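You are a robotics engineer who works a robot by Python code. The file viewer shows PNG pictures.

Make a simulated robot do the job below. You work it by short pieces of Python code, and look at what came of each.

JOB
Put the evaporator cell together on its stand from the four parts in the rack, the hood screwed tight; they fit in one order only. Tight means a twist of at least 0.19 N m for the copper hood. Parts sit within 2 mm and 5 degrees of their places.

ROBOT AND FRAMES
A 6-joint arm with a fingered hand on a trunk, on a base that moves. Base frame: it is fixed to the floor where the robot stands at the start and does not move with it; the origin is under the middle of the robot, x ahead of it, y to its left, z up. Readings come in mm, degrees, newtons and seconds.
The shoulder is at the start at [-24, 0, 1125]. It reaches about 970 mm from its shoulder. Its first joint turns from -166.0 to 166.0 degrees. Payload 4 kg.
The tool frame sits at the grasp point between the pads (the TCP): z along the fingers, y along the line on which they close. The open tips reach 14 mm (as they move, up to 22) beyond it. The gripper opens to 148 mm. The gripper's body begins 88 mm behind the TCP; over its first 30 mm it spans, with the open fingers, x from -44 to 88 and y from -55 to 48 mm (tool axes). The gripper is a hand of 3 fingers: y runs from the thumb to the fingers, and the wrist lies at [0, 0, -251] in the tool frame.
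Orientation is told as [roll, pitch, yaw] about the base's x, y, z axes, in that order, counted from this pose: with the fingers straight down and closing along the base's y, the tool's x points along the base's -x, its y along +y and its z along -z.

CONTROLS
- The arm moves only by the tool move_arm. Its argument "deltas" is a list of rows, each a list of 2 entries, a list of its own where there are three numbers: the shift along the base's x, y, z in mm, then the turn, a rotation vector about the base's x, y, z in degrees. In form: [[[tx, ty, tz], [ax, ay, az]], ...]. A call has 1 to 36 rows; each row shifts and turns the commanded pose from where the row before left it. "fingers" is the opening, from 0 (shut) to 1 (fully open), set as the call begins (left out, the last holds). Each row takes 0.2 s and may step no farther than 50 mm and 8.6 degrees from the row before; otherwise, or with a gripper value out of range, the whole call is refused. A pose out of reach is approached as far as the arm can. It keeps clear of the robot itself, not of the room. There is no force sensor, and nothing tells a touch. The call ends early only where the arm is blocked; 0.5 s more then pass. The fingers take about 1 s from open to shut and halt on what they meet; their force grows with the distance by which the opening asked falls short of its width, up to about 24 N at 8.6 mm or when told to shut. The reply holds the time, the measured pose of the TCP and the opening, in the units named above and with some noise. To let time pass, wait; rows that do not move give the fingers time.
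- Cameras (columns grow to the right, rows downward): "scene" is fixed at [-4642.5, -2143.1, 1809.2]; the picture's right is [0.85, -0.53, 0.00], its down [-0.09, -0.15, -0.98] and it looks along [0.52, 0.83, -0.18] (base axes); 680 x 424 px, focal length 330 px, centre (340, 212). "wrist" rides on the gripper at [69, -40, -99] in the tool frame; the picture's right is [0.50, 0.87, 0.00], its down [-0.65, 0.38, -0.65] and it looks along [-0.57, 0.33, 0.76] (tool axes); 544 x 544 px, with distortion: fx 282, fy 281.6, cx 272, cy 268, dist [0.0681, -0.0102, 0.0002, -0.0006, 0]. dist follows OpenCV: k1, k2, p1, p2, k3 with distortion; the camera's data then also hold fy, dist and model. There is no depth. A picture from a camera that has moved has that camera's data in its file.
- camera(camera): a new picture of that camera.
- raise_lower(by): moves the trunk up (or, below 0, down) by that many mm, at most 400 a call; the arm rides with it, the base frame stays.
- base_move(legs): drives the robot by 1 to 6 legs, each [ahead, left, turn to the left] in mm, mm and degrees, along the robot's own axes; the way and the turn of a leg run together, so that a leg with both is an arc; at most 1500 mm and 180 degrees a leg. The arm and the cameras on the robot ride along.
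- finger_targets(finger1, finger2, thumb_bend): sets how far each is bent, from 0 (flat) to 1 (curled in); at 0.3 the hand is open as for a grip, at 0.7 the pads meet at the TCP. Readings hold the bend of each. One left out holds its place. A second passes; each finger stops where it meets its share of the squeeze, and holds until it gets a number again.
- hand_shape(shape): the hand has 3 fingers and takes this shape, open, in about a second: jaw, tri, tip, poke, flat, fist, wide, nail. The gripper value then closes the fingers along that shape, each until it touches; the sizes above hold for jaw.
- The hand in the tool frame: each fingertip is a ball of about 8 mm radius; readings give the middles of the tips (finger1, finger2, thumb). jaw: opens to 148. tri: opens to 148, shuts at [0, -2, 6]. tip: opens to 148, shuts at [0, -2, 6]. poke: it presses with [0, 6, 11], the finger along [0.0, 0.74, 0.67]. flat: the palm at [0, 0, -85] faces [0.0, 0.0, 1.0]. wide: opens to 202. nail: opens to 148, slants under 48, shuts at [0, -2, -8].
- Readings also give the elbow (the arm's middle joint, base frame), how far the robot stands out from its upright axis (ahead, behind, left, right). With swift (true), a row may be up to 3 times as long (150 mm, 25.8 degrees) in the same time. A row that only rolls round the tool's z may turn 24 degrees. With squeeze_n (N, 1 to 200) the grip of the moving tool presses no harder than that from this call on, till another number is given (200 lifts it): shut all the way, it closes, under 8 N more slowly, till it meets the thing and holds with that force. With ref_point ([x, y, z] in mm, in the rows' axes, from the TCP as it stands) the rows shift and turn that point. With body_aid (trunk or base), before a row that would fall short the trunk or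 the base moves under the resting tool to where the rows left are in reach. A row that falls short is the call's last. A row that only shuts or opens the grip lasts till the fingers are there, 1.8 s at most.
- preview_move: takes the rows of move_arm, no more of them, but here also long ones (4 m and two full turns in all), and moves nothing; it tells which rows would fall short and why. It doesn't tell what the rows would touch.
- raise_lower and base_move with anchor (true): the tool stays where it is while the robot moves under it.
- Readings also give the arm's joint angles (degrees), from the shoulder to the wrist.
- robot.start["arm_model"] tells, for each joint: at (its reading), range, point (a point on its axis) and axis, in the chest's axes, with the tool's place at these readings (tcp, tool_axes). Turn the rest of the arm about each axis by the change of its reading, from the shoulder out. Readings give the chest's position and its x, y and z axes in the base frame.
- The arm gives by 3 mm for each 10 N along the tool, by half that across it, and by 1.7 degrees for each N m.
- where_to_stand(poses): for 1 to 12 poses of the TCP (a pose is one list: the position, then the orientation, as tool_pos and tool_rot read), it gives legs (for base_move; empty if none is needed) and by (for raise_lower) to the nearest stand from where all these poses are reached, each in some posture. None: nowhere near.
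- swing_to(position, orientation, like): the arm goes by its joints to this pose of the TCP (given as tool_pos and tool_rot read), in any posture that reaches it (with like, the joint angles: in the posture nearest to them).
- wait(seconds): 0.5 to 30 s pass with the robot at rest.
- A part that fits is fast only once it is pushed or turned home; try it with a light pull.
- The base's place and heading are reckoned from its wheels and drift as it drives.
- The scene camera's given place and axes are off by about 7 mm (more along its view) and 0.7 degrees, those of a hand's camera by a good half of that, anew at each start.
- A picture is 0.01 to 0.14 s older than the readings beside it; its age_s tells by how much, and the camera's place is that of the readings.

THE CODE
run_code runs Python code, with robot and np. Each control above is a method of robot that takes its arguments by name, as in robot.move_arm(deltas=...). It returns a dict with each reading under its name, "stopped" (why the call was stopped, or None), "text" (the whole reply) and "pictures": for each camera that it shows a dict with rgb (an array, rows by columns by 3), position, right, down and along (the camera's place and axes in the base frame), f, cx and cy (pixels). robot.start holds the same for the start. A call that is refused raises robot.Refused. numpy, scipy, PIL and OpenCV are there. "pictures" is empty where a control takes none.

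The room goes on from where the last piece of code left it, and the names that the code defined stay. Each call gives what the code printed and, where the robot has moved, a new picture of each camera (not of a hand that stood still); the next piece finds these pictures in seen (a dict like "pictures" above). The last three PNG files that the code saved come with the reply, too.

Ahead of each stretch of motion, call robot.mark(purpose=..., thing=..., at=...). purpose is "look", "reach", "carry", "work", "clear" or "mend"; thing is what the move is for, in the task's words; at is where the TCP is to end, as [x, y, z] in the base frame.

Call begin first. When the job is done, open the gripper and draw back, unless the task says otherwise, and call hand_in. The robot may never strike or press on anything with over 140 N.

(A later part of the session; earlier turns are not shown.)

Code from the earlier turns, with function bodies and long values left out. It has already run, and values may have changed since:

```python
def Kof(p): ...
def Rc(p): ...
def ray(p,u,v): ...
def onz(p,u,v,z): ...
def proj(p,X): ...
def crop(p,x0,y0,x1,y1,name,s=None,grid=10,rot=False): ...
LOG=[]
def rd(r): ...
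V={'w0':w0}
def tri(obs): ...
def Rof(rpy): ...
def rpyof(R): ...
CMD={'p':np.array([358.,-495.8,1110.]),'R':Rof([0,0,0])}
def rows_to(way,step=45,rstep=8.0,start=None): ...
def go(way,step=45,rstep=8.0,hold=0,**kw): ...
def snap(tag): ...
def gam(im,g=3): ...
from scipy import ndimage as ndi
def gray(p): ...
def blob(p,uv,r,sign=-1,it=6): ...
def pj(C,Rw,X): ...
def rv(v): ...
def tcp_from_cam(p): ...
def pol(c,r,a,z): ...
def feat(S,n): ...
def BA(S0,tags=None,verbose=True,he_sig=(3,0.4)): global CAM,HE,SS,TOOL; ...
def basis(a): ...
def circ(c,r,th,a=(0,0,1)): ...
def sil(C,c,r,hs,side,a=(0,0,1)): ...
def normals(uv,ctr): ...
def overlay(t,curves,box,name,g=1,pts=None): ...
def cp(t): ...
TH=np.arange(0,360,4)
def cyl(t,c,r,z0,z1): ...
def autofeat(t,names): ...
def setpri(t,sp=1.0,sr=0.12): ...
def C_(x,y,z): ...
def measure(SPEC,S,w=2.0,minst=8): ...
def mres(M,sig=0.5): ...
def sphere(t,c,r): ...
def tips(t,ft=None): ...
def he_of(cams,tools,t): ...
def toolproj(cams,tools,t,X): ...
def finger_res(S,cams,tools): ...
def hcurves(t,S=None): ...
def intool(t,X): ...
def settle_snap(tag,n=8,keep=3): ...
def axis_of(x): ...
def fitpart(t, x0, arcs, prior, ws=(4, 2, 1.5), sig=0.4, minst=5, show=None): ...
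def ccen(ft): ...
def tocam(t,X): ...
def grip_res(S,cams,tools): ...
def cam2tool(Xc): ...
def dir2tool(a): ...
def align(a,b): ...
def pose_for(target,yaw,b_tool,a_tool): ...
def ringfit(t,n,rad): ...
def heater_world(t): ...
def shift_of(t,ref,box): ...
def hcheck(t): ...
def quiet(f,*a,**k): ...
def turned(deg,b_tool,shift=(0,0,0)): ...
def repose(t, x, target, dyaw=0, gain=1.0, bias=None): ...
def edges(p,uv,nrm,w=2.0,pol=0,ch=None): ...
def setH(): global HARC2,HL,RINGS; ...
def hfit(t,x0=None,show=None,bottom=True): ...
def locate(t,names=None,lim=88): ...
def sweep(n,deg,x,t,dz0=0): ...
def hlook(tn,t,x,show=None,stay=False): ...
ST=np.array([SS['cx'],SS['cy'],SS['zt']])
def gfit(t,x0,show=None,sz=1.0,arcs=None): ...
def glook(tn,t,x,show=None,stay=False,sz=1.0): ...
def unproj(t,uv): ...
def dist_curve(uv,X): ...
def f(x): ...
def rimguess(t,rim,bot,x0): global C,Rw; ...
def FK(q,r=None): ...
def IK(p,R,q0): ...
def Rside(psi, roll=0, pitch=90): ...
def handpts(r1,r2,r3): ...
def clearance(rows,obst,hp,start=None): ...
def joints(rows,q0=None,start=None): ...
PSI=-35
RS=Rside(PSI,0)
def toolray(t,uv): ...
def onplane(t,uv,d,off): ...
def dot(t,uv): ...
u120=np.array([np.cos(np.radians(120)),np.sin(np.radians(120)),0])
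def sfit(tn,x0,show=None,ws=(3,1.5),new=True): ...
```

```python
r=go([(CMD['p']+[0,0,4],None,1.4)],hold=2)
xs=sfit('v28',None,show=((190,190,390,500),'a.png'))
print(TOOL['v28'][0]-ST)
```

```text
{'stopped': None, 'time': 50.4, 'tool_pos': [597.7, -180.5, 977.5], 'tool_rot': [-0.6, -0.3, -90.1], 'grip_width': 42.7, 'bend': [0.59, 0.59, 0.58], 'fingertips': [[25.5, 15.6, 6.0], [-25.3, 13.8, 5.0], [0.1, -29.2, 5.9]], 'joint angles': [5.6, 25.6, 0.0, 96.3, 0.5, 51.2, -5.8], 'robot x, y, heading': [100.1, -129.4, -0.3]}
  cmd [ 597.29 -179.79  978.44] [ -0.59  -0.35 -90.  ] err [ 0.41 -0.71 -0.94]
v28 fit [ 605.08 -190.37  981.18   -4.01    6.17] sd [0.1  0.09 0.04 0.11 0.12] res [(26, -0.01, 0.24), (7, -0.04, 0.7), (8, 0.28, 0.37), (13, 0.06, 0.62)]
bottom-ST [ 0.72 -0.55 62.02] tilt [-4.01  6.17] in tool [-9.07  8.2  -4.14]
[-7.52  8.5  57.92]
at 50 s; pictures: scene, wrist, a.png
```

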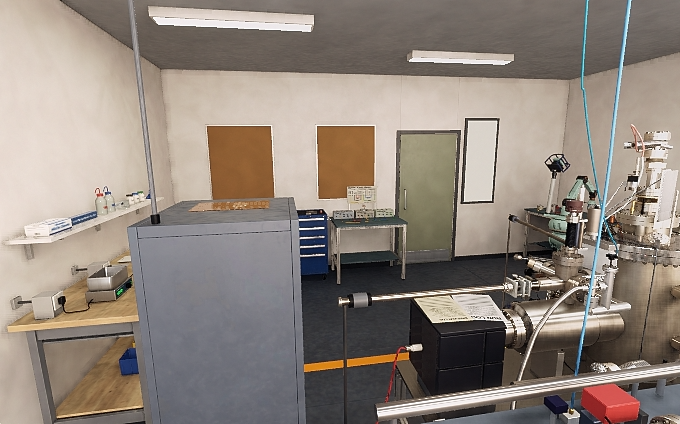

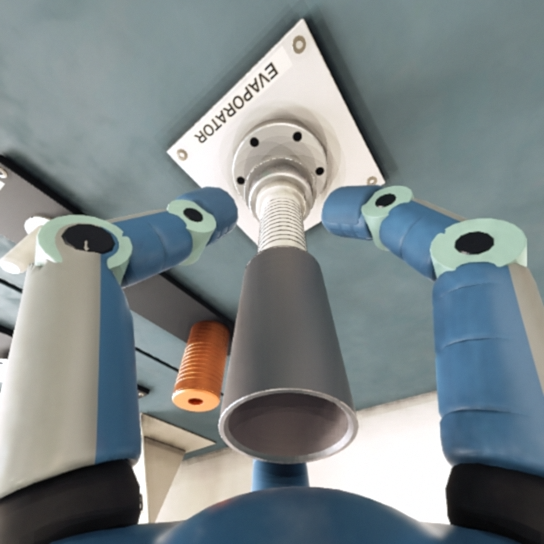

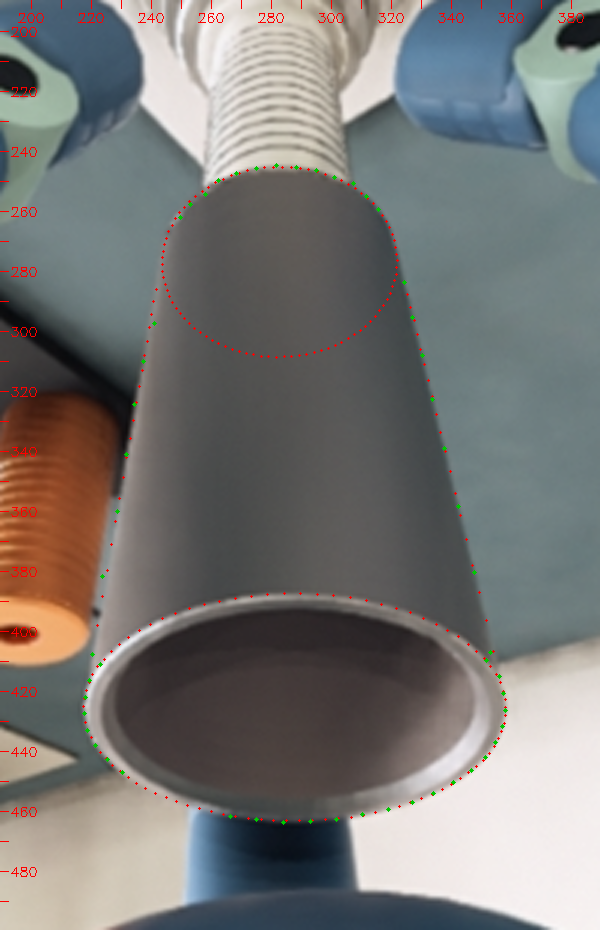

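```python
p=CMD['p'].copy()
r=go([(p+[0,0,-5]+0.8*u120,None,1.3),(p+[0,0,-5]-4*u120,None,1.3)],hold=2)
xs=sfit('v29',None,show=((190,190,390,500),'a.png'))
print(TOOL['v29'][0]-ST)
```

```text
{'stopped': None, 'time': 52.5, 'tool_pos': [600.0, -183.4, 974.3], 'tool_rot': [-0.6, -0.3, -90.0], 'grip_width': 41.7, 'bend': [0.59, 0.59, 0.58], 'fingertips': [[25.5, 15.6, 6.0], [-24.2, 13.4, 5.5], [0.1, -29.2, 5.9]], 'joint angles': [5.8, 26.3, 0.0, 95.8, 0.5, 51.0, -6.0], 'robot x, y, heading': [100.1, -129.4, -0.3]}
  cmd [ 599.29 -183.25  973.44] [ -0.59  -0.35 -90.  ] err [ 0.71 -0.15  0.86]
v29 fit [ 604.99 -189.72  979.52   -0.4     1.37] sd [0.09 0.09 0.04 0.1  0.11] res [(26, 0.06, 0.48), (7, -0.07, 0.26), (8, 0.12, 0.1), (11, 0.02, 0.55)]
bottom-ST [ 0.62  0.09 60.36] tilt [-0.4   1.37] in tool [-6.15  5.32 -6.63]
[-4.76  6.21 53.75]
at 53 s; pictures: scene, wrist, a.png
```

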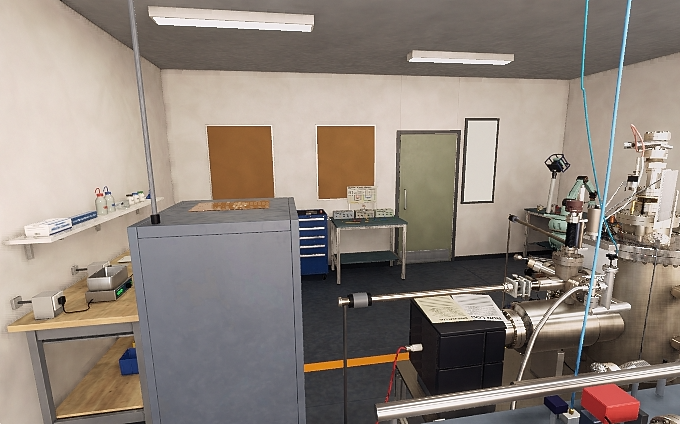

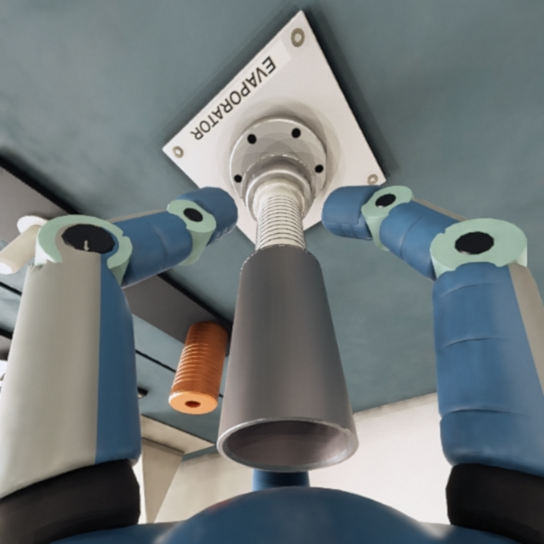

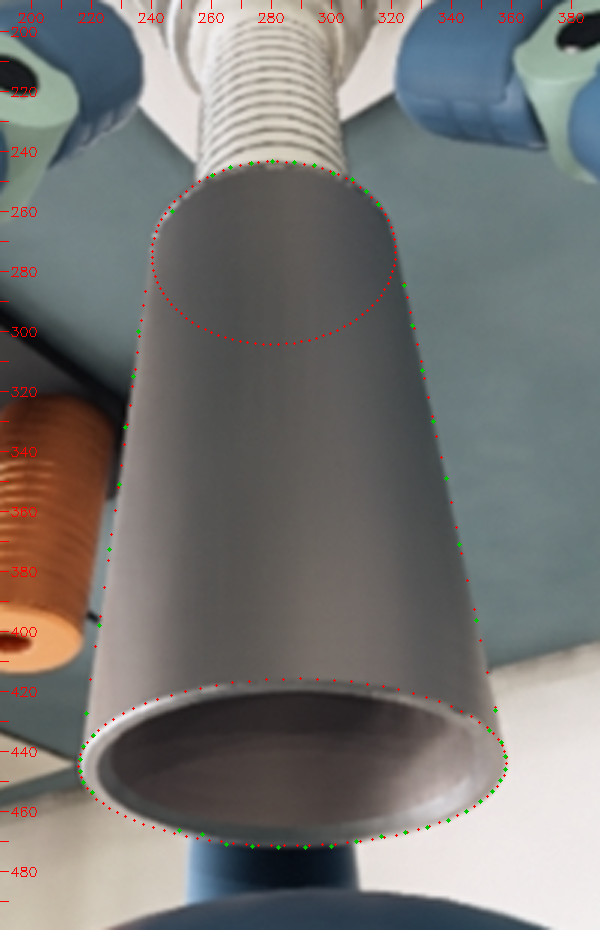

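```python
r=go([([604.2,-190.4,975.5],None,3)],hold=2,fingers=48/148)
xs=sfit('v30',None,show=((190,190,390,500),'a.png'))
print(TOOL['v30'][0]-ST)
```

```text
{'stopped': None, 'time': 53.6, 'tool_pos': [605.4, -190.2, 975.7], 'tool_rot': [-0.6, -0.3, -90.0], 'grip_width': 47.7, 'bend': [0.57, 0.57, 0.57], 'fingertips': [[26.7, 16.1, 5.9], [-26.5, 15.7, 5.2], [0.3, -31.0, 6.5]], 'joint angles': [6.6, 26.8, 0.0, 94.5, 0.6, 51.8, -6.8], 'robot x, y, heading': [100.1, -129.4, -0.3]}
  cmd [ 604.2 -190.4  975.5] [ -0.59  -0.35 -90.  ] err [1.2 0.2 0.2]
v30 fit [ 605.11 -189.56  979.32   -0.28    0.76] sd [0.09 0.08 0.04 0.12 0.16] res [(27, 0.08, 0.56), (8, 0.23, 0.66), (7, 0.03, 0.29), (13, 0.01, 0.49)]
bottom-ST [ 0.74  0.25 60.17] tilt [-0.28  0.76] in tool [ 1.24  0.97 -4.66]
[-0.27 -1.02 55.52]
at 54 s; pictures: scene, wrist, a.png
```

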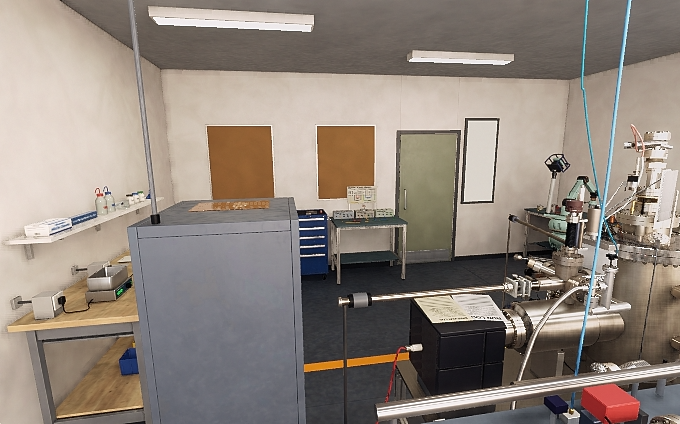

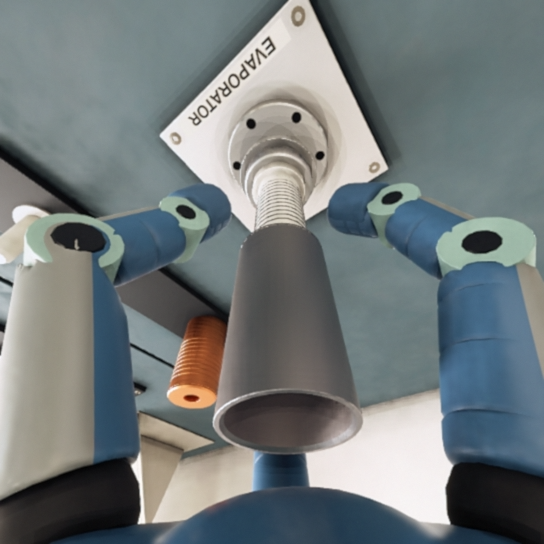

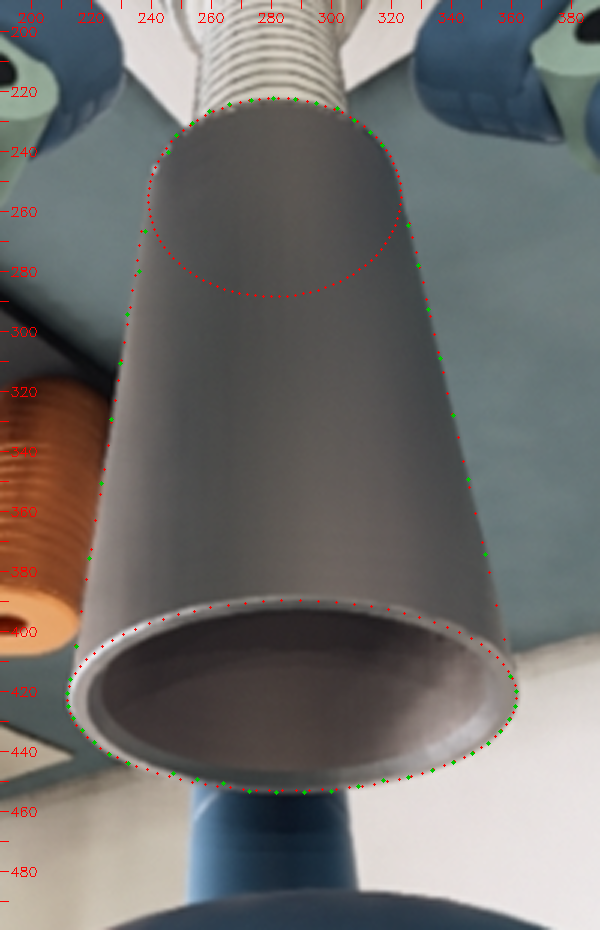

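```python
SH=ST+np.array([1.0,-0.4,58.6])
GP=SH+[0,0,30]-RS@np.array([0,-19.5,3]); PRE=GP-RS@np.array([0,0,48])
way=[(SH+[-0.8,0,5],Rof([0,0,-88]),8),(SH+[-0.8,0,50],Rof([0,0,-80]),25),(SH+[-2,3,97],Rof([0,0,-68]),25),(SH+[-28,28,101],Rside(PSI,20,28)),(SH+[-42,52,73],Rside(PSI,6,62)),(PRE,RS)]
rows,_,_=rows_to(way); OB=[(SH[0],SH[1],18,SH[2],SH[2]+68),(ST[0],ST[1],24,850,977)]
print(len(rows),clearance(rows,OB,handpts(45,45,45)).min(0))
robot.mark(purpose='reach',thing='shield, from the side',at=[round(v) for v in GP])
r=go(way,hold=1,fingers=0.5)
print(r['chest position'])
settle_snap('v31')
overlay('v31',cyl('v31',SH,17.7,SH[2],SH[2]+66)+cyl('v31',ST,12.3,ST[2],ST[2]+58),(0,0,544,544),'a.png')
```

```text
18 [14.25 12.81 52.76]
{'stopped': None, 'time': 57.8, 'tool_pos': [575.8, -144.7, 1007.9], 'tool_rot': [-159.1, -89.7, 124.2], 'grip_width': 73.9, 'bend': [0.5, 0.5, 0.5], 'fingertips': [[39.0, 22.8, 6.1], [-38.7, 21.6, 6.3], [0.6, -45.7, 6.1]], 'joint angles': [-22.6, 39.9, 0.0, 135.8, -122.5, 94.2, 90.6], 'robot x, y, heading': [100.1, -129.4, -0.3]}
code66:8: UserWarning: Gimbal lock detected. Setting third angle to zero since it is not possible to uniquely determine all angles.
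  r=go(way,hold=1,fingers=0.5)
  cmd [ 574.77 -144.99 1007.76] [-35. -90.   0.] err [1.03 0.29 0.14]
[44.6, -129.5, 1128.6]
  cam [ 472.2 -121.5  938. ] tcp from cam [ 576.24 -145.52 1007.  ]
at 58 s; pictures: scene, wrist, a.png
```

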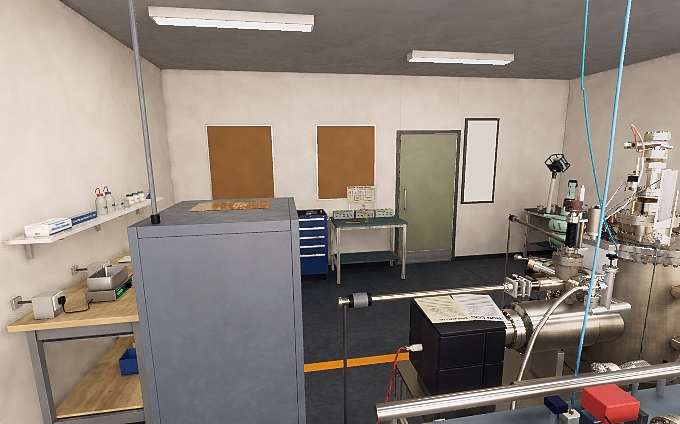

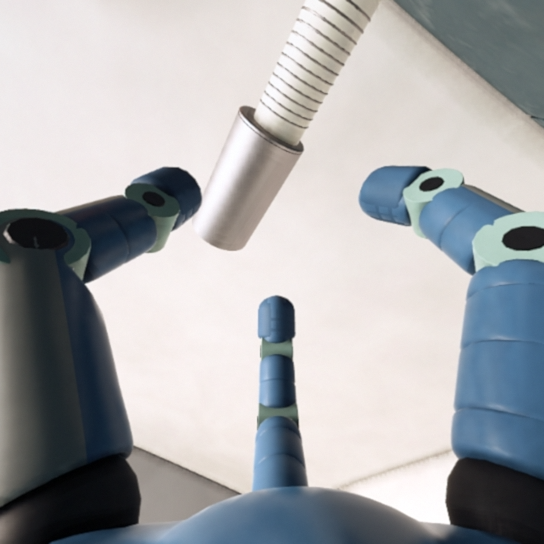

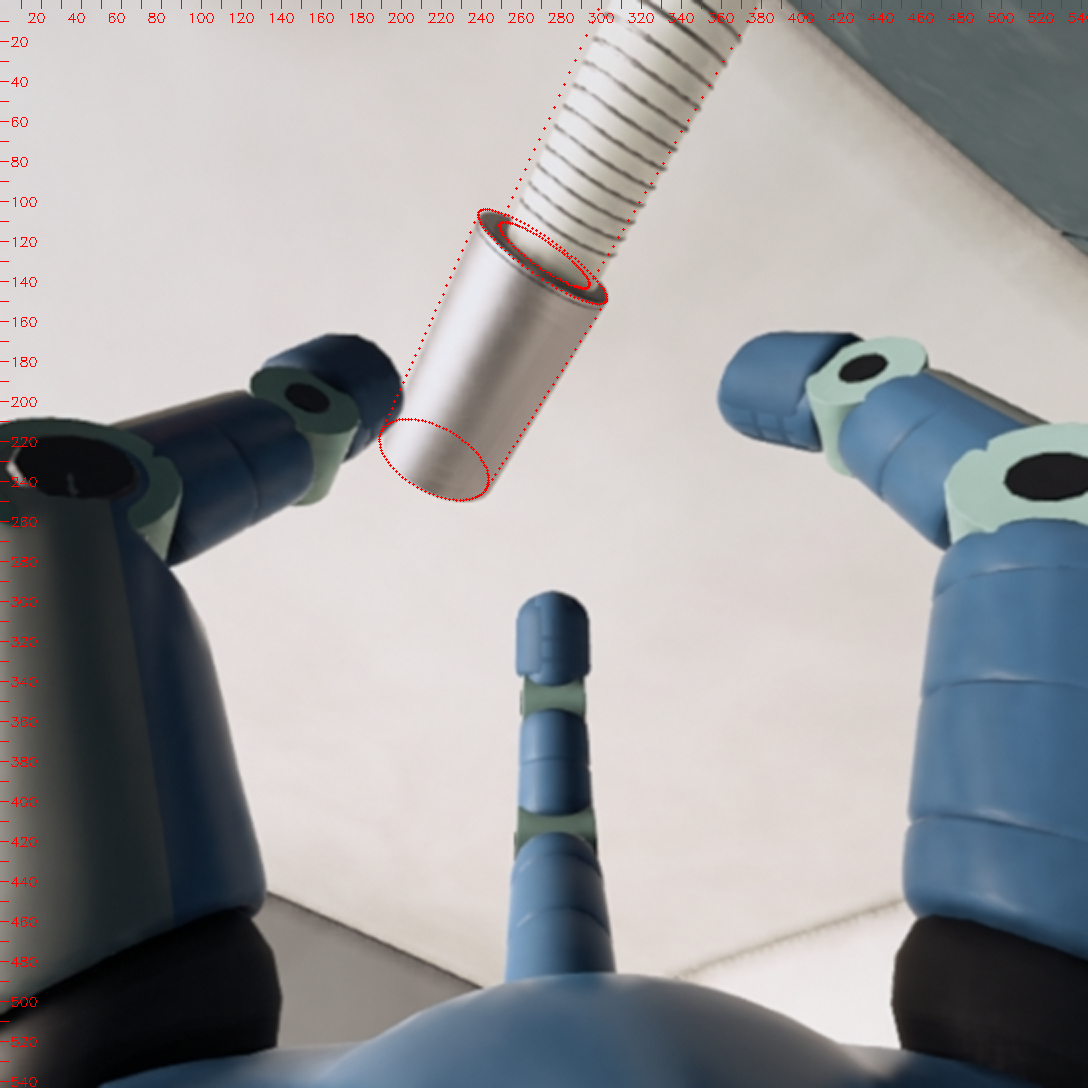

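```python
import warnings; warnings.filterwarnings('ignore')
t='v31'
crop(gam(V[t]['rgb'],0.8),225,80,325,170,'b.png')
SA=[(0.3,17.7,100,260,0),(65.7,17.7,-70,70,0),('sil',17.7,5,60,1,0),('sil',17.7,5,60,-1,0)]
xs=fitpart(t,[*SH,0,0],SA,lambda x:x[3:]/0.3,ws=(5,3,1.5),minst=2,show=((180,80,330,260),'a.png'))
print(xs[:3]-ST,intool(t,xs[:3]+[0,0,30]))
xh=fitpart(t,[*ST,0,0],[('sil',12.1,22,56,1,0),('sil',12.1,22,56,-1,0),(58,12.1,-60,60,0)],lambda x:np.r_[x[3:]/0.3],ws=(5,3,1.5),minst=2,show=((230,0,400,170),'c.png'))
print(xh[:3]-ST)
```

```text
v31 fit [ 605.   -189.67  977.37    0.28    0.85] sd [0.35 0.22 0.1  0.4  0.27] res [(14, 0.04, 0.66), (16, -0.04, 0.15), (7, 0.23, 0.42), (8, 0.14, 0.11)]
[ 0.64  0.14 58.21] [  0.59 -19.75  49.64]
v31 fit [ 606.45 -190.07  921.47   -0.02    1.23] sd [0.6  0.36 0.19 0.3  0.33] res [(7, 0.17, 0.47), (8, -0.03, 0.29), (15, -0.11, 0.56)]
[ 2.08 -0.25  2.31]
at 58 s; pictures: b.png, a.png, c.png
```

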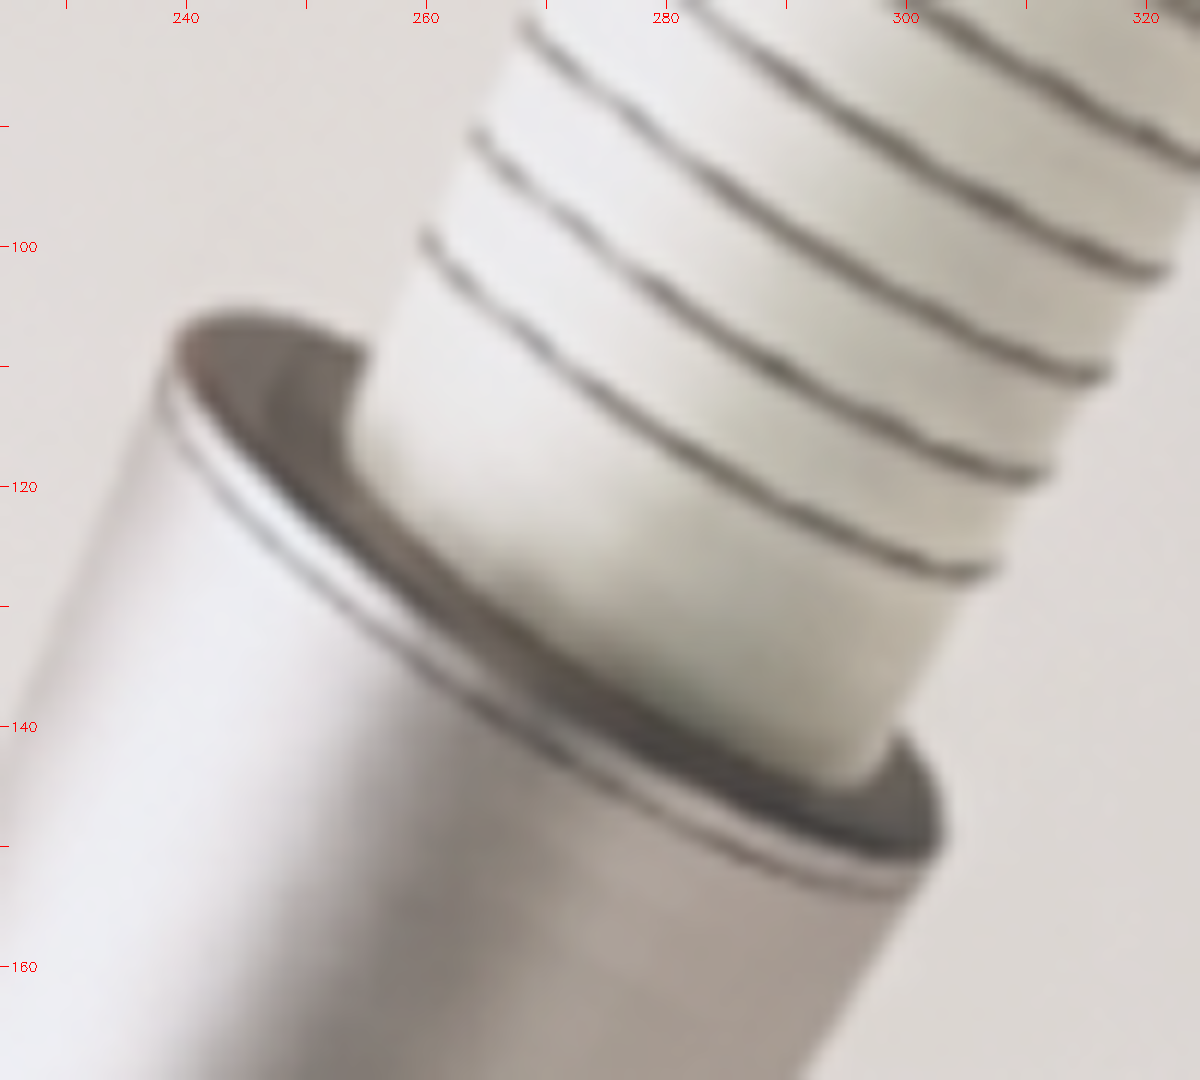

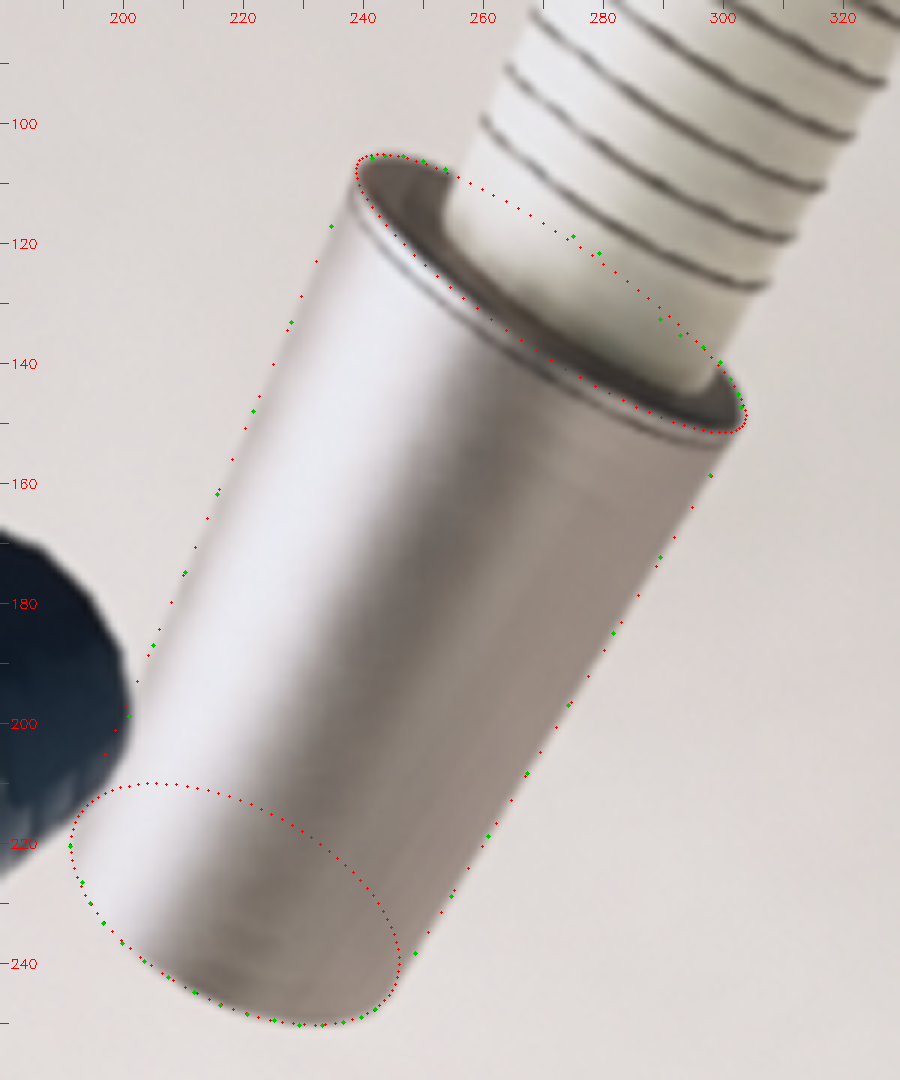

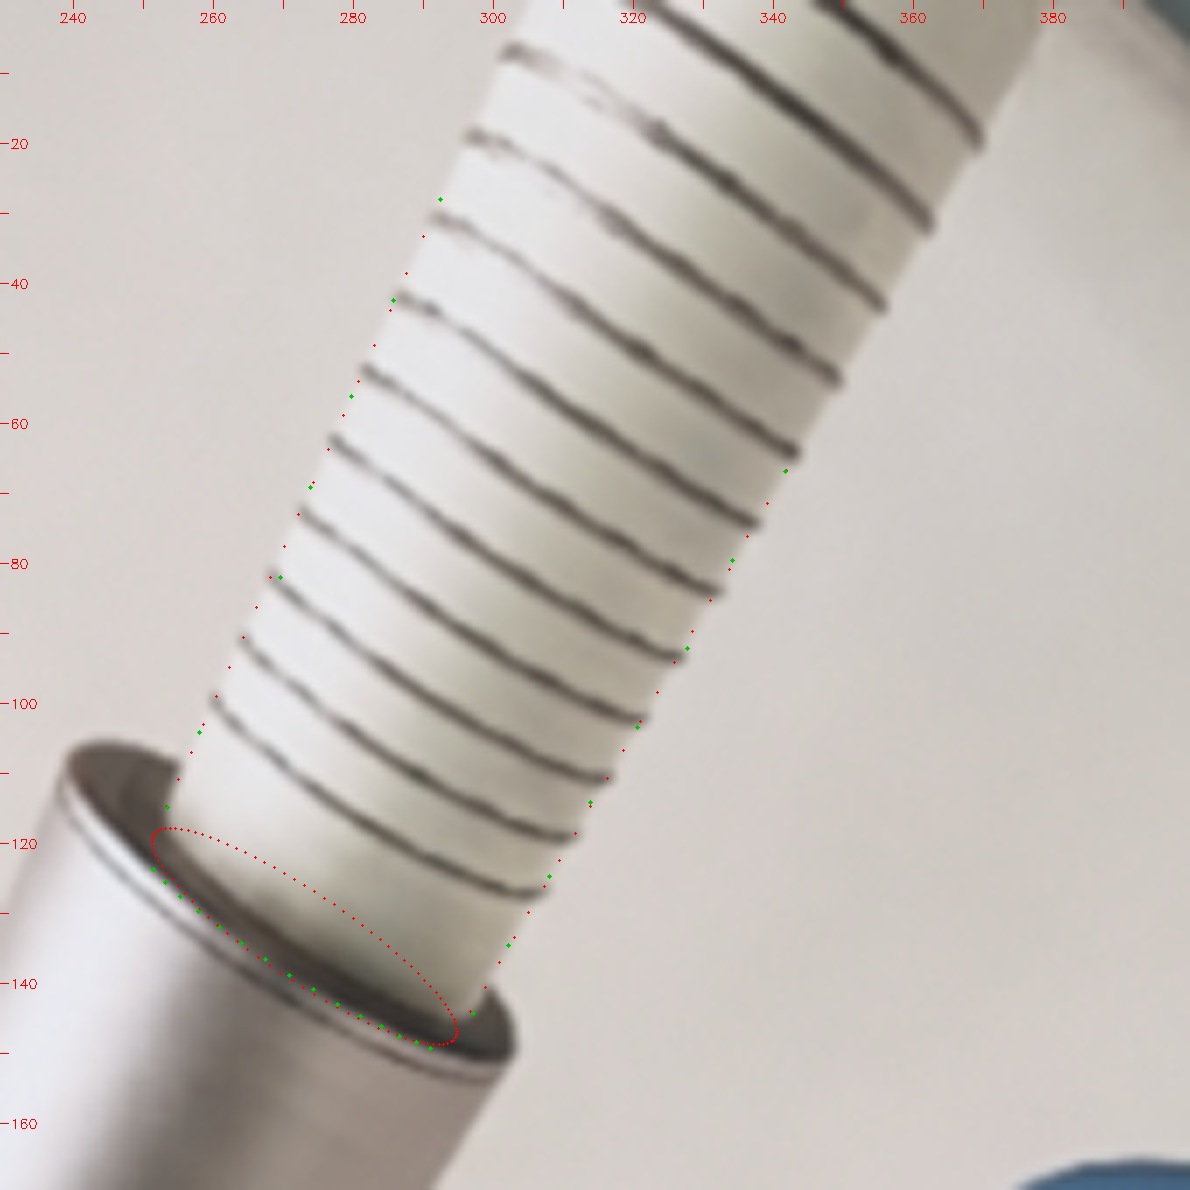

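```python
r=robot.finger_targets(finger1=0.635,finger2=0.635,thumb_bend=0.46); LOG.append(r); rd(r)
ft=np.array(r['fingertips']); print('finger surf y',(np.hypot(ft[:2,0],ft[:2,1])+2.5)/2-10.5,'thumb surf',ft[2,1]+8)
r=go([(CMD['p']+RS@np.array([0.6,0,24]),None,24),(CMD['p']+RS@np.array([0.6,0,46.5]),None,8)],hold=2)
settle_snap('v32'); t='v32'
SA2=[(0.3,17.7,-100,100,0),(65.7,17.7,-70,70,0),('sil',17.7,3,14,1,0),('sil',17.7,3,14,-1,0),('sil',17.7,45,63,1,0),('sil',17.7,45,63,-1,0)]
xs=fitpart(t,xs,SA2,lambda x:x[3:]/1,ws=(5,3,1.5),minst=2,show=((130,100,400,370),'a.png'))
print(xs[:3]-ST,intool(t,xs[:3]+30*axis_of(xs)))
```

```text
{'stopped': None, 'time': 59.0, 'tool_pos': [576.1, -144.8, 1007.7], 'tool_rot': [-142.2, -89.9, 107.1], 'grip_width': 58.4, 'bend': [0.57, 0.57, 0.46], 'fingertips': [[27.7, 14.7, 7.3], [-27.7, 15.8, 7.2], [-1.0, -51.6, 6.3]], 'joint angles': [-22.6, 39.9, 0.0, 135.8, -122.4, 94.1, 90.5], 'robot x, y, heading': [100.1, -129.4, -0.3]}
finger surf y [6.43 6.69] thumb surf -43.6
{'stopped': None, 'time': 60.5, 'tool_pos': [613.8, -173.2, 1006.8], 'tool_rot': [-140.5, -89.7, 105.6], 'grip_width': 50.6, 'bend': [0.63, 0.63, 0.46], 'fingertips': [[18.0, 10.0, 5.8], [-18.6, 11.2, 6.1], [-1.0, -51.6, 6.3]], 'joint angles': [-16.2, 40.2, 0.0, 131.3, -129.0, 91.1, 87.6], 'robot x, y, heading': [100.1, -129.4, -0.3]}
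  cmd [ 612.86 -171.66 1007.16] [-35. -90.   0.] err [ 0.94 -1.54 -0.36]
  cam [ 507.5 -149.8  937.1] tcp from cam [ 611.54 -173.82 1006.1 ]
v32 fit [ 605.16 -189.36  978.16   -0.19    1.11] sd [0.18 0.09 0.12 0.12 0.08] res [(24, 0.08, 0.39), (17, 0.01, 0.11), (8, -0.14, 0.13), (8, -0.24, 0.41), (8, 0.03, 0.07), (8, 0.03, 0.13)]
[ 0.8   0.46 59.  ] [ -1.28 -17.19   2.96]
at 61 s; pictures: scene, wrist, a.png
```

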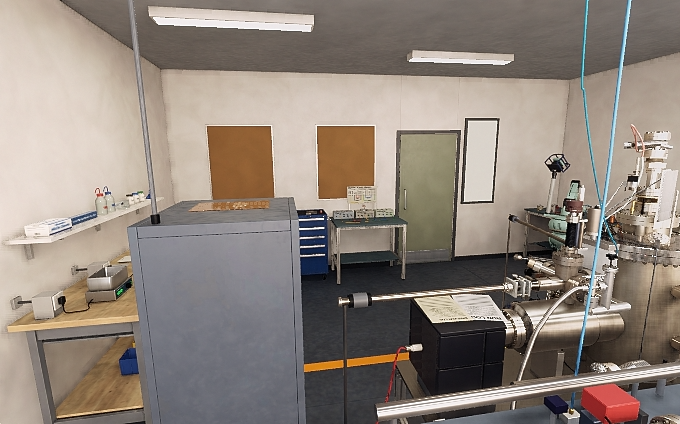

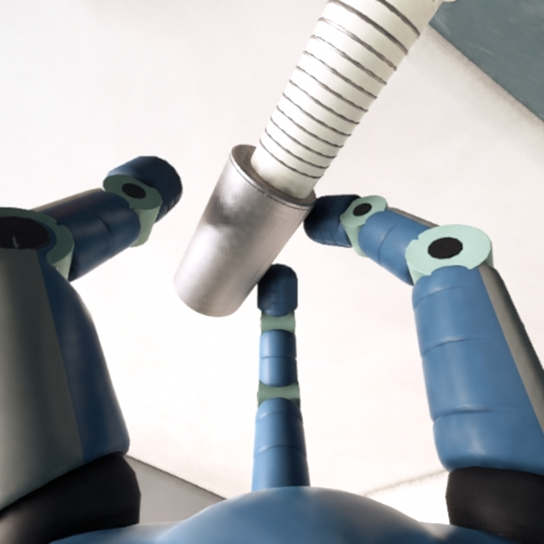

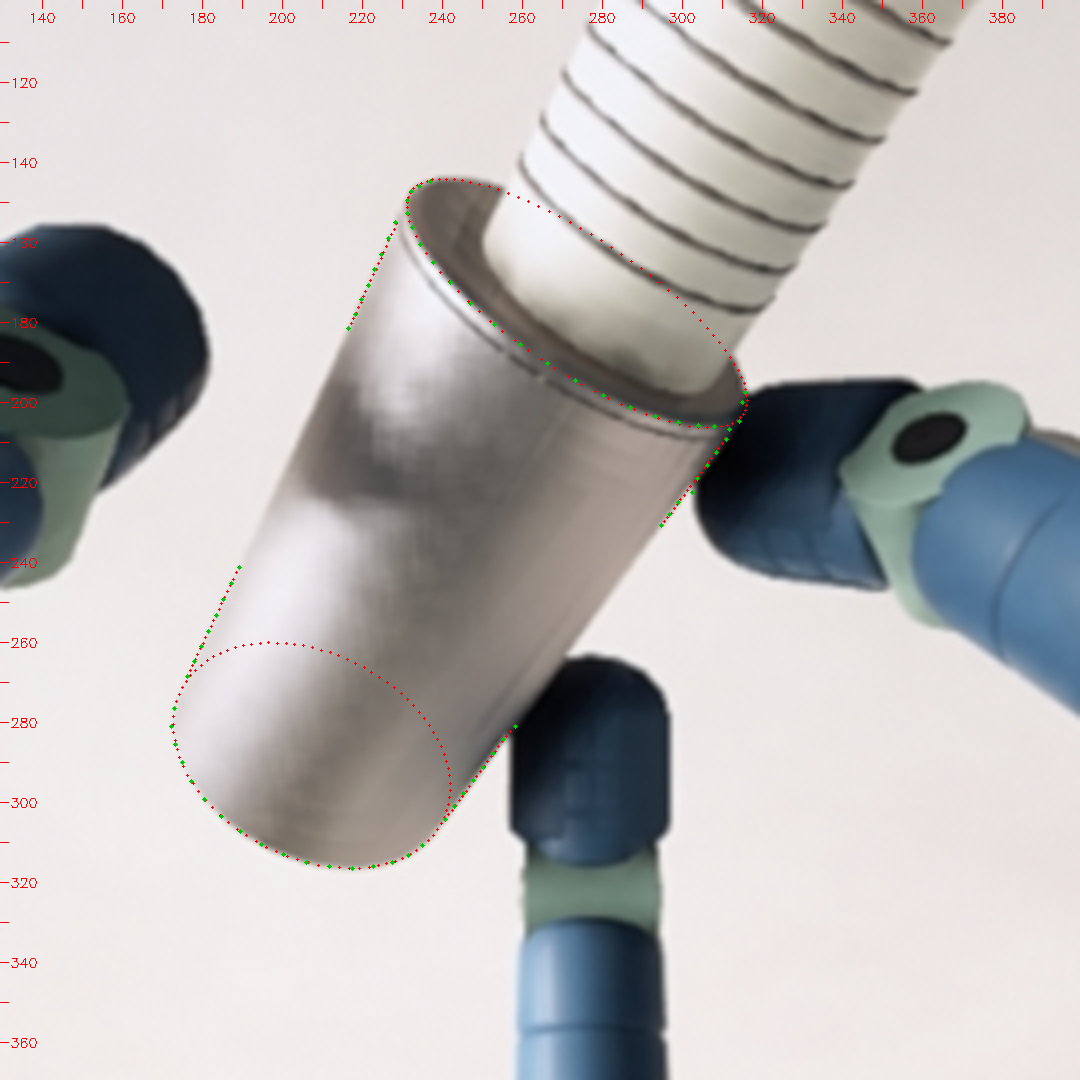

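```python
r=robot.finger_targets(thumb_bend=0.525); LOG.append(r); rd(r)
r=robot.finger_targets(finger1=0.68,finger2=0.68,thumb_bend=0.60); LOG.append(r); rd(r)
settle_snap('v33'); t='v33'
xs=fitpart(t,xs,SA2,lambda x:x[3:]/5,ws=(8,5,3,1.5),minst=2,show=((130,100,400,370),'a.png'))
print(xs[:3]-ST,xs[3:],intool(t,xs[:3]+30*axis_of(xs)))
```

```text
{'stopped': None, 'time': 61.8, 'tool_pos': [613.7, -173.1, 1006.8], 'tool_rot': [-141.1, -89.8, 106.2], 'grip_width': 40.0, 'bend': [0.63, 0.63, 0.52], 'fingertips': [[18.0, 10.0, 5.8], [-18.6, 11.2, 6.1], [0.0, -41.3, 6.0]], 'joint angles': [-16.2, 40.2, 0.0, 131.4, -129.0, 91.1, 87.6], 'robot x, y, heading': [100.1, -129.4, -0.3]}
{'stopped': None, 'time': 62.9, 'tool_pos': [613.7, -172.8, 1006.8], 'tool_rot': [-140.8, -89.9, 105.8], 'grip_width': 34.5, 'bend': [0.64, 0.63, 0.55], 'fingertips': [[14.7, 8.7, 6.9], [-16.0, 9.5, 7.0], [-0.1, -38.0, 7.4]], 'joint angles': [-16.2, 40.2, 0.0, 131.4, -129.0, 91.1, 87.6], 'robot x, y, heading': [100.1, -129.4, -0.3]}
  cam [ 507.3 -149.5  937.1] tcp from cam [ 611.34 -173.52 1006.1 ]
v33 fit [ 607.33 -187.86  978.14    1.14    0.96] sd [0.22 0.1  0.14 0.14 0.09] res [(23, 0.1, 0.36), (17, 0.02, 0.08), (8, -0.17, 0.16), (7, -0.26, 0.12), (8, 0.03, 0.06), (8, -0.1, 0.42)]
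[ 2.97  1.95 58.98] [1.14 0.96] [ -1.29 -14.55   4.75]
at 63 s; pictures: scene, wrist, a.png
```

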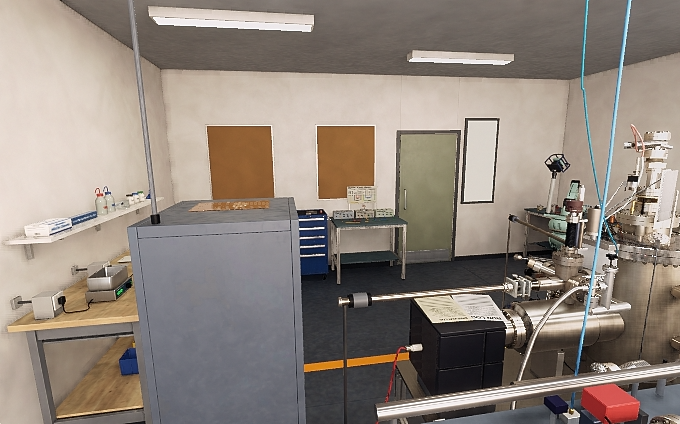

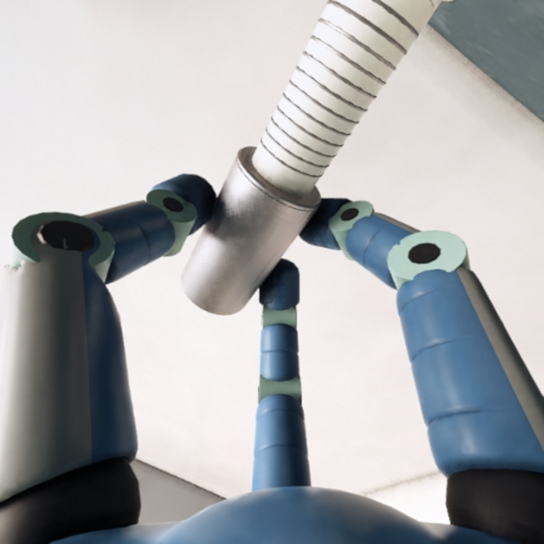

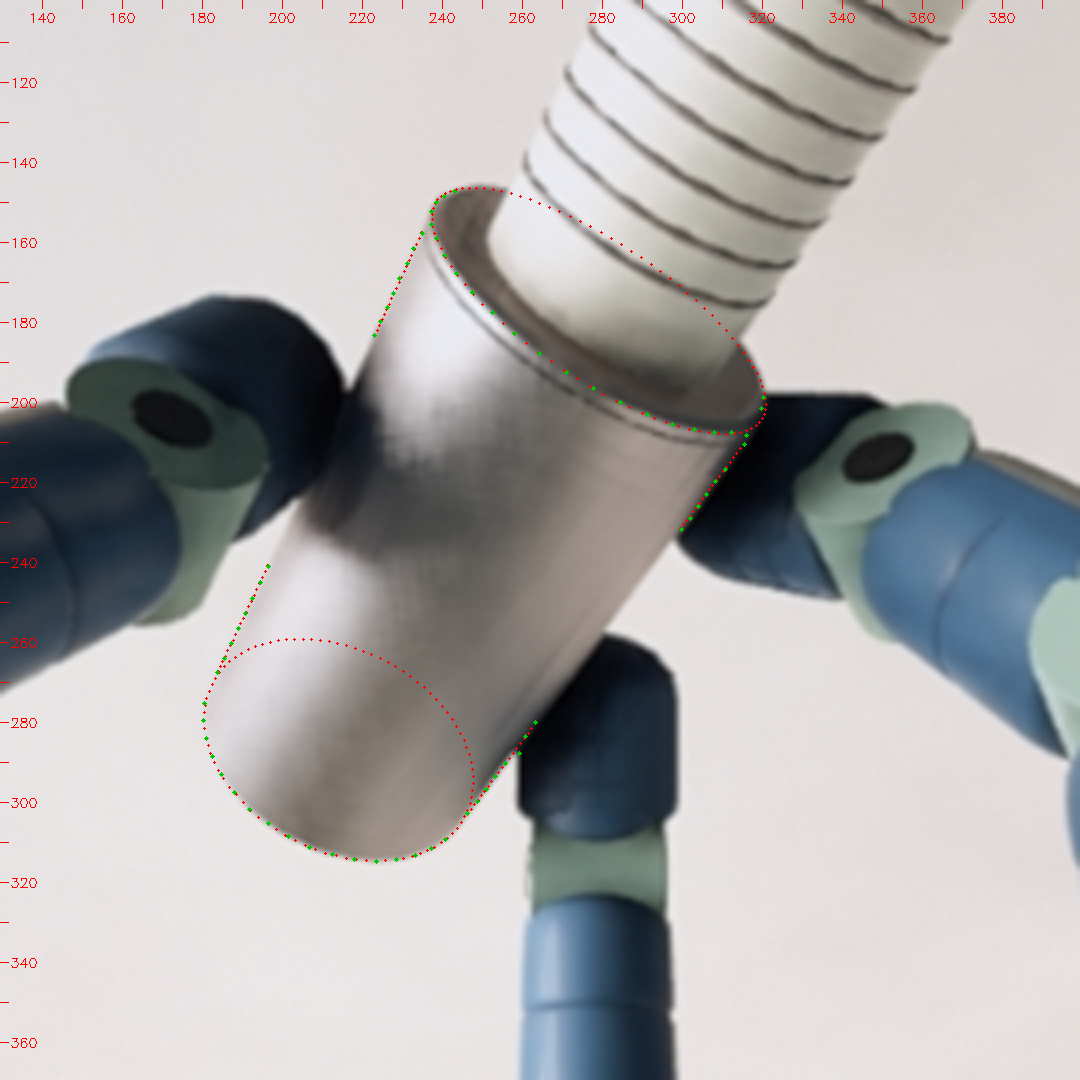

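```python
robot.mark(purpose='carry',thing='shield, turned over',at=[596,-202,950])
p=CMD['p'].copy(); bt=intool('v33',xs[:3]); at=axis_of(xs)@TOOL['v33'][1]
r=go([(p+[0,0,8],None,4),(p+[0,0,30],None,11)],hold=1)
settle_snap('v34'); t='v34'
def carry_guess(tn,bt,at):
    g=TOOL[tn][0]+TOOL[tn][1]@bt; a=TOOL[tn][1]@at; return [*g,a[0]/a[2]*57.3,a[1]/a[2]*57.3]
SA3=[(0.3,17.7,-175,175,0)]+SA2[1:]
xs=fitpart(t,carry_guess(t,bt,at),SA3,lambda x:x[3:]/5,ws=(5,3,1.5),minst=2,show=((130,100,400,370),'a.png'))
print(intool(t,xs[:3]+30*axis_of(xs)),axis_of(xs)@TOOL[t][1]*57.3)
```

```text
{'stopped': None, 'time': 64.2, 'tool_pos': [613.6, -171.1, 1036.8], 'tool_rot': [-141.5, -89.8, 106.4], 'grip_width': 34.2, 'bend': [0.64, 0.64, 0.55], 'fingertips': [[14.7, 8.7, 6.9], [-16.0, 9.5, 7.0], [-0.1, -38.0, 7.4]], 'joint angles': [-16.6, 34.9, 0.0, 133.0, -128.6, 88.8, 84.7], 'robot x, y, heading': [100.2, -129.4, -0.3]}
  cmd [ 612.86 -171.66 1037.16] [-35. -90.   0.] err [ 0.74  0.56 -0.36]
  cam [ 506.9 -147.8  966.5] tcp from cam [ 610.94 -171.82 1035.5 ]
v34 fit [ 606.04 -186.65 1006.85    2.28    1.22] sd [0.11 0.06 0.06 0.08 0.07] res [(42, 0.01, 0.37), (17, -0.1, 0.12), (8, 0.05, 0.11), (8, 0.09, 0.11), (8, 0.12, 0.09), (8, 0.17, 0.1)]
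[ -0.27 -14.76   4.3 ] [-57.24   2.22   1.28]
at 64 s; pictures: scene, wrist, a.png
```

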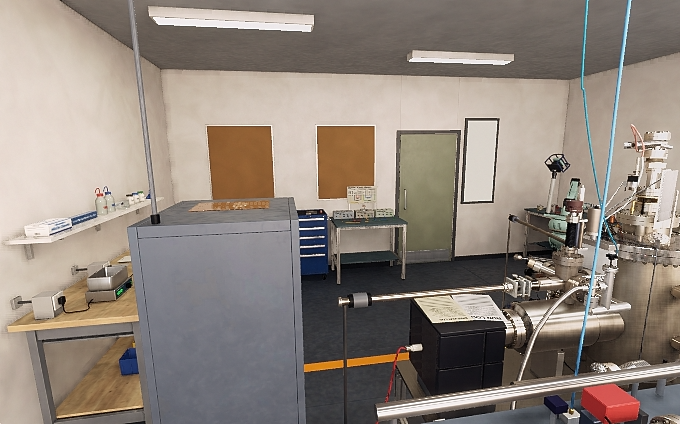

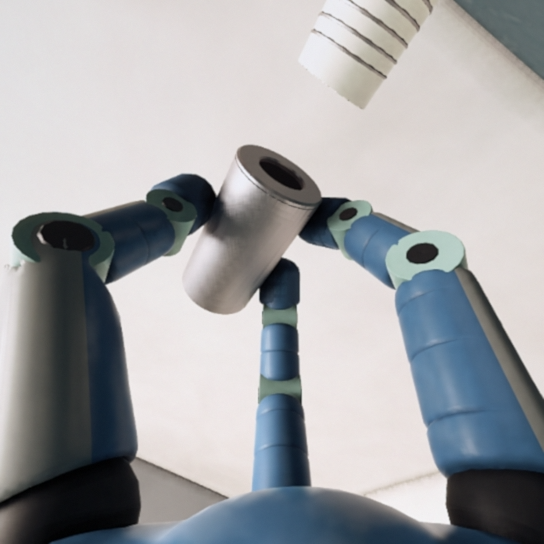

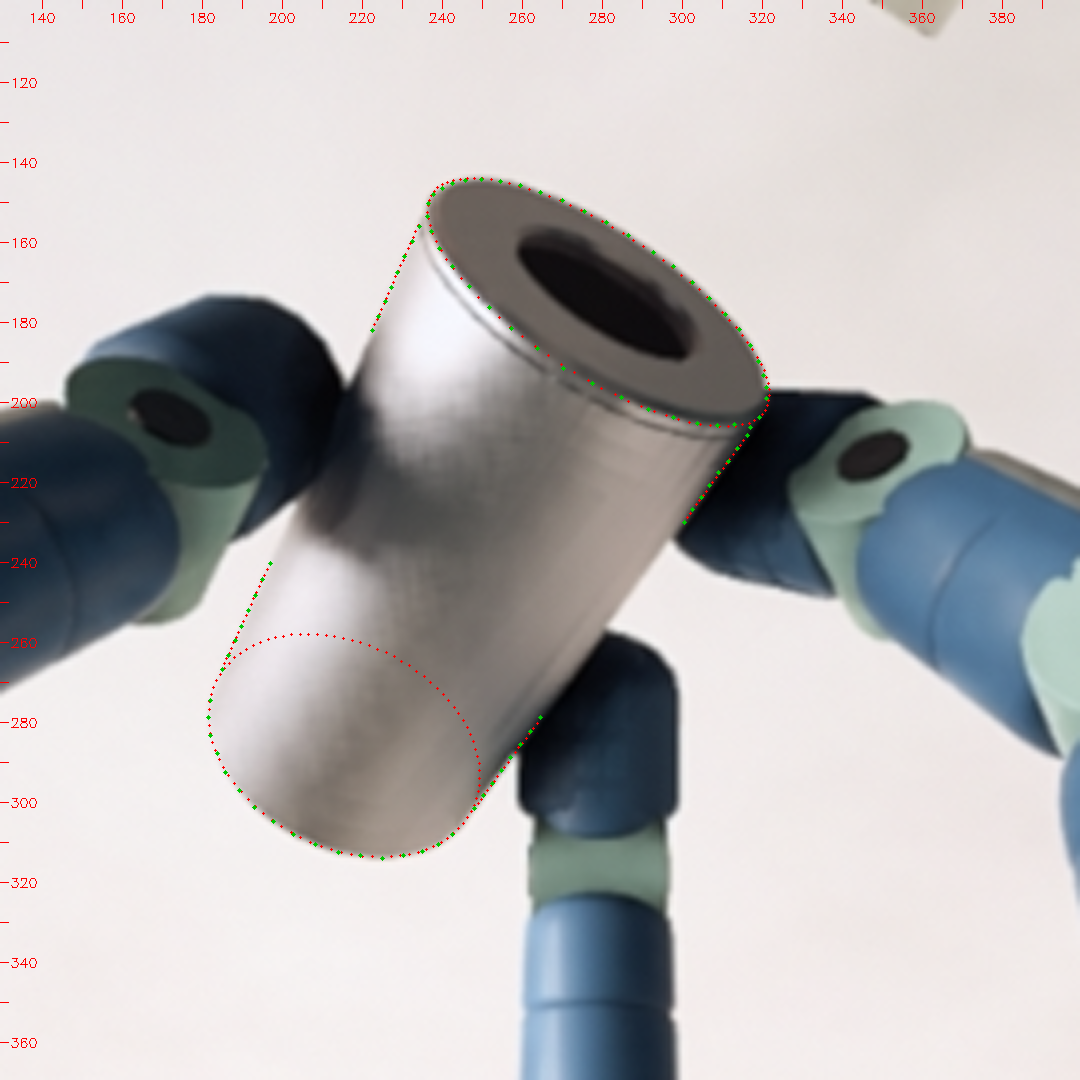

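```python
at=axis_of(xs)@TOOL['v34'][1]; bo=intool('v34',xs[:3]+66*axis_of(xs)); au=-at   # open end, and the 'up' axis once turned over
zt=CMD['R'][:,2]; rows=[[[0,0,0],(-zt*a).tolist()] for a in [8,14,18,20,20,20,20,20,18,14,8]]
R1=rv(-zt*180)@CMD['R']; st={'p':CMD['p'].copy(),'R':R1}
R2=align(R1@au,[0,0,1])@R1; p2=ST+[0,0,68]-R2@bo
rows2,_,_=rows_to([(p2,R2,12)],start=st); rows+=rows2+[[[0,0,0],[0,0,0]]]*2
print(len(rows),p2,clearance(rows,[(ST[0],ST[1],12.5,850,977),(ST[0],ST[1],24,850,915)],handpts(17,17,38)).min(0)); print(joints(rows)[[0,5,10,-1]].round(0))
pv=robot.preview_move(deltas=rows); print(pv['text'])
if 'every row is in reach' in pv['text']:
    r=robot.move_arm(deltas=rows); LOG.append(r); rd(r); CMD['p'],CMD['R']=p2,R2
    settle_snap('v35'); t='v35'; locate(t)
    overlay(t,[circ(TOOL[t][0]+TOOL[t][1]@(bo+au*h),17.7,TH,TOOL[t][1]@au) for h in(0,66)]+cyl(t,ST,12.3,ST[2],ST[2]+58)+[circ(feat(SS,n),2.7,TH[::3]) for n in['h1','h2','h3','h4','h5','h6x']],(100,100,400,480),'a.png')
```

```text
17 [ 592.37 -199.44 1022.95] [14.42 55.89 88.4 ]
[[ -17.   35.    0.  133. -129.   88.   77.]
 [ -17.   35.    0.  133. -129.   88.  -15.]
 [ -17.   35.    0.  133. -129.   88.  -95.]
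 [ -13.   35.    0.  137. -132.   90.  -89.]]
every row is in reach
fingertips at the last pose, as now bent (base frame): [[594.0, -212.0, 1037.0], [593.0, -211.0, 1006.0], [620.0, -172.0, 1024.0]]
{'stopped': None, 'time': 67.7, 'tool_pos': [593.6, -199.3, 1022.2], 'tool_rot': [-54.3, 87.3, 90.5], 'grip_width': 34.0, 'bend': [0.64, 0.64, 0.55], 'fingertips': [[13.4, 8.7, 8.2], [-16.0, 9.5, 7.0], [-0.1, -38.0, 7.4]], 'joint angles': [-13.0, 35.5, 0.0, 137.0, -131.9, 89.6, -89.1], 'robot x, y, heading': [100.1, -129.4, -0.3]}
  cam [ 535.  -113.6 1094.2] tcp from cam [ 593.43 -199.99 1021.51]
v35 used ['s1', 's3', 'h1', 'h2'] rms 0.15 tool-cmd [ 0.08  0.25 -2.03] rot [ 0.12  0.22 -0.18]
at 68 s; pictures: scene, wrist, a.png
```

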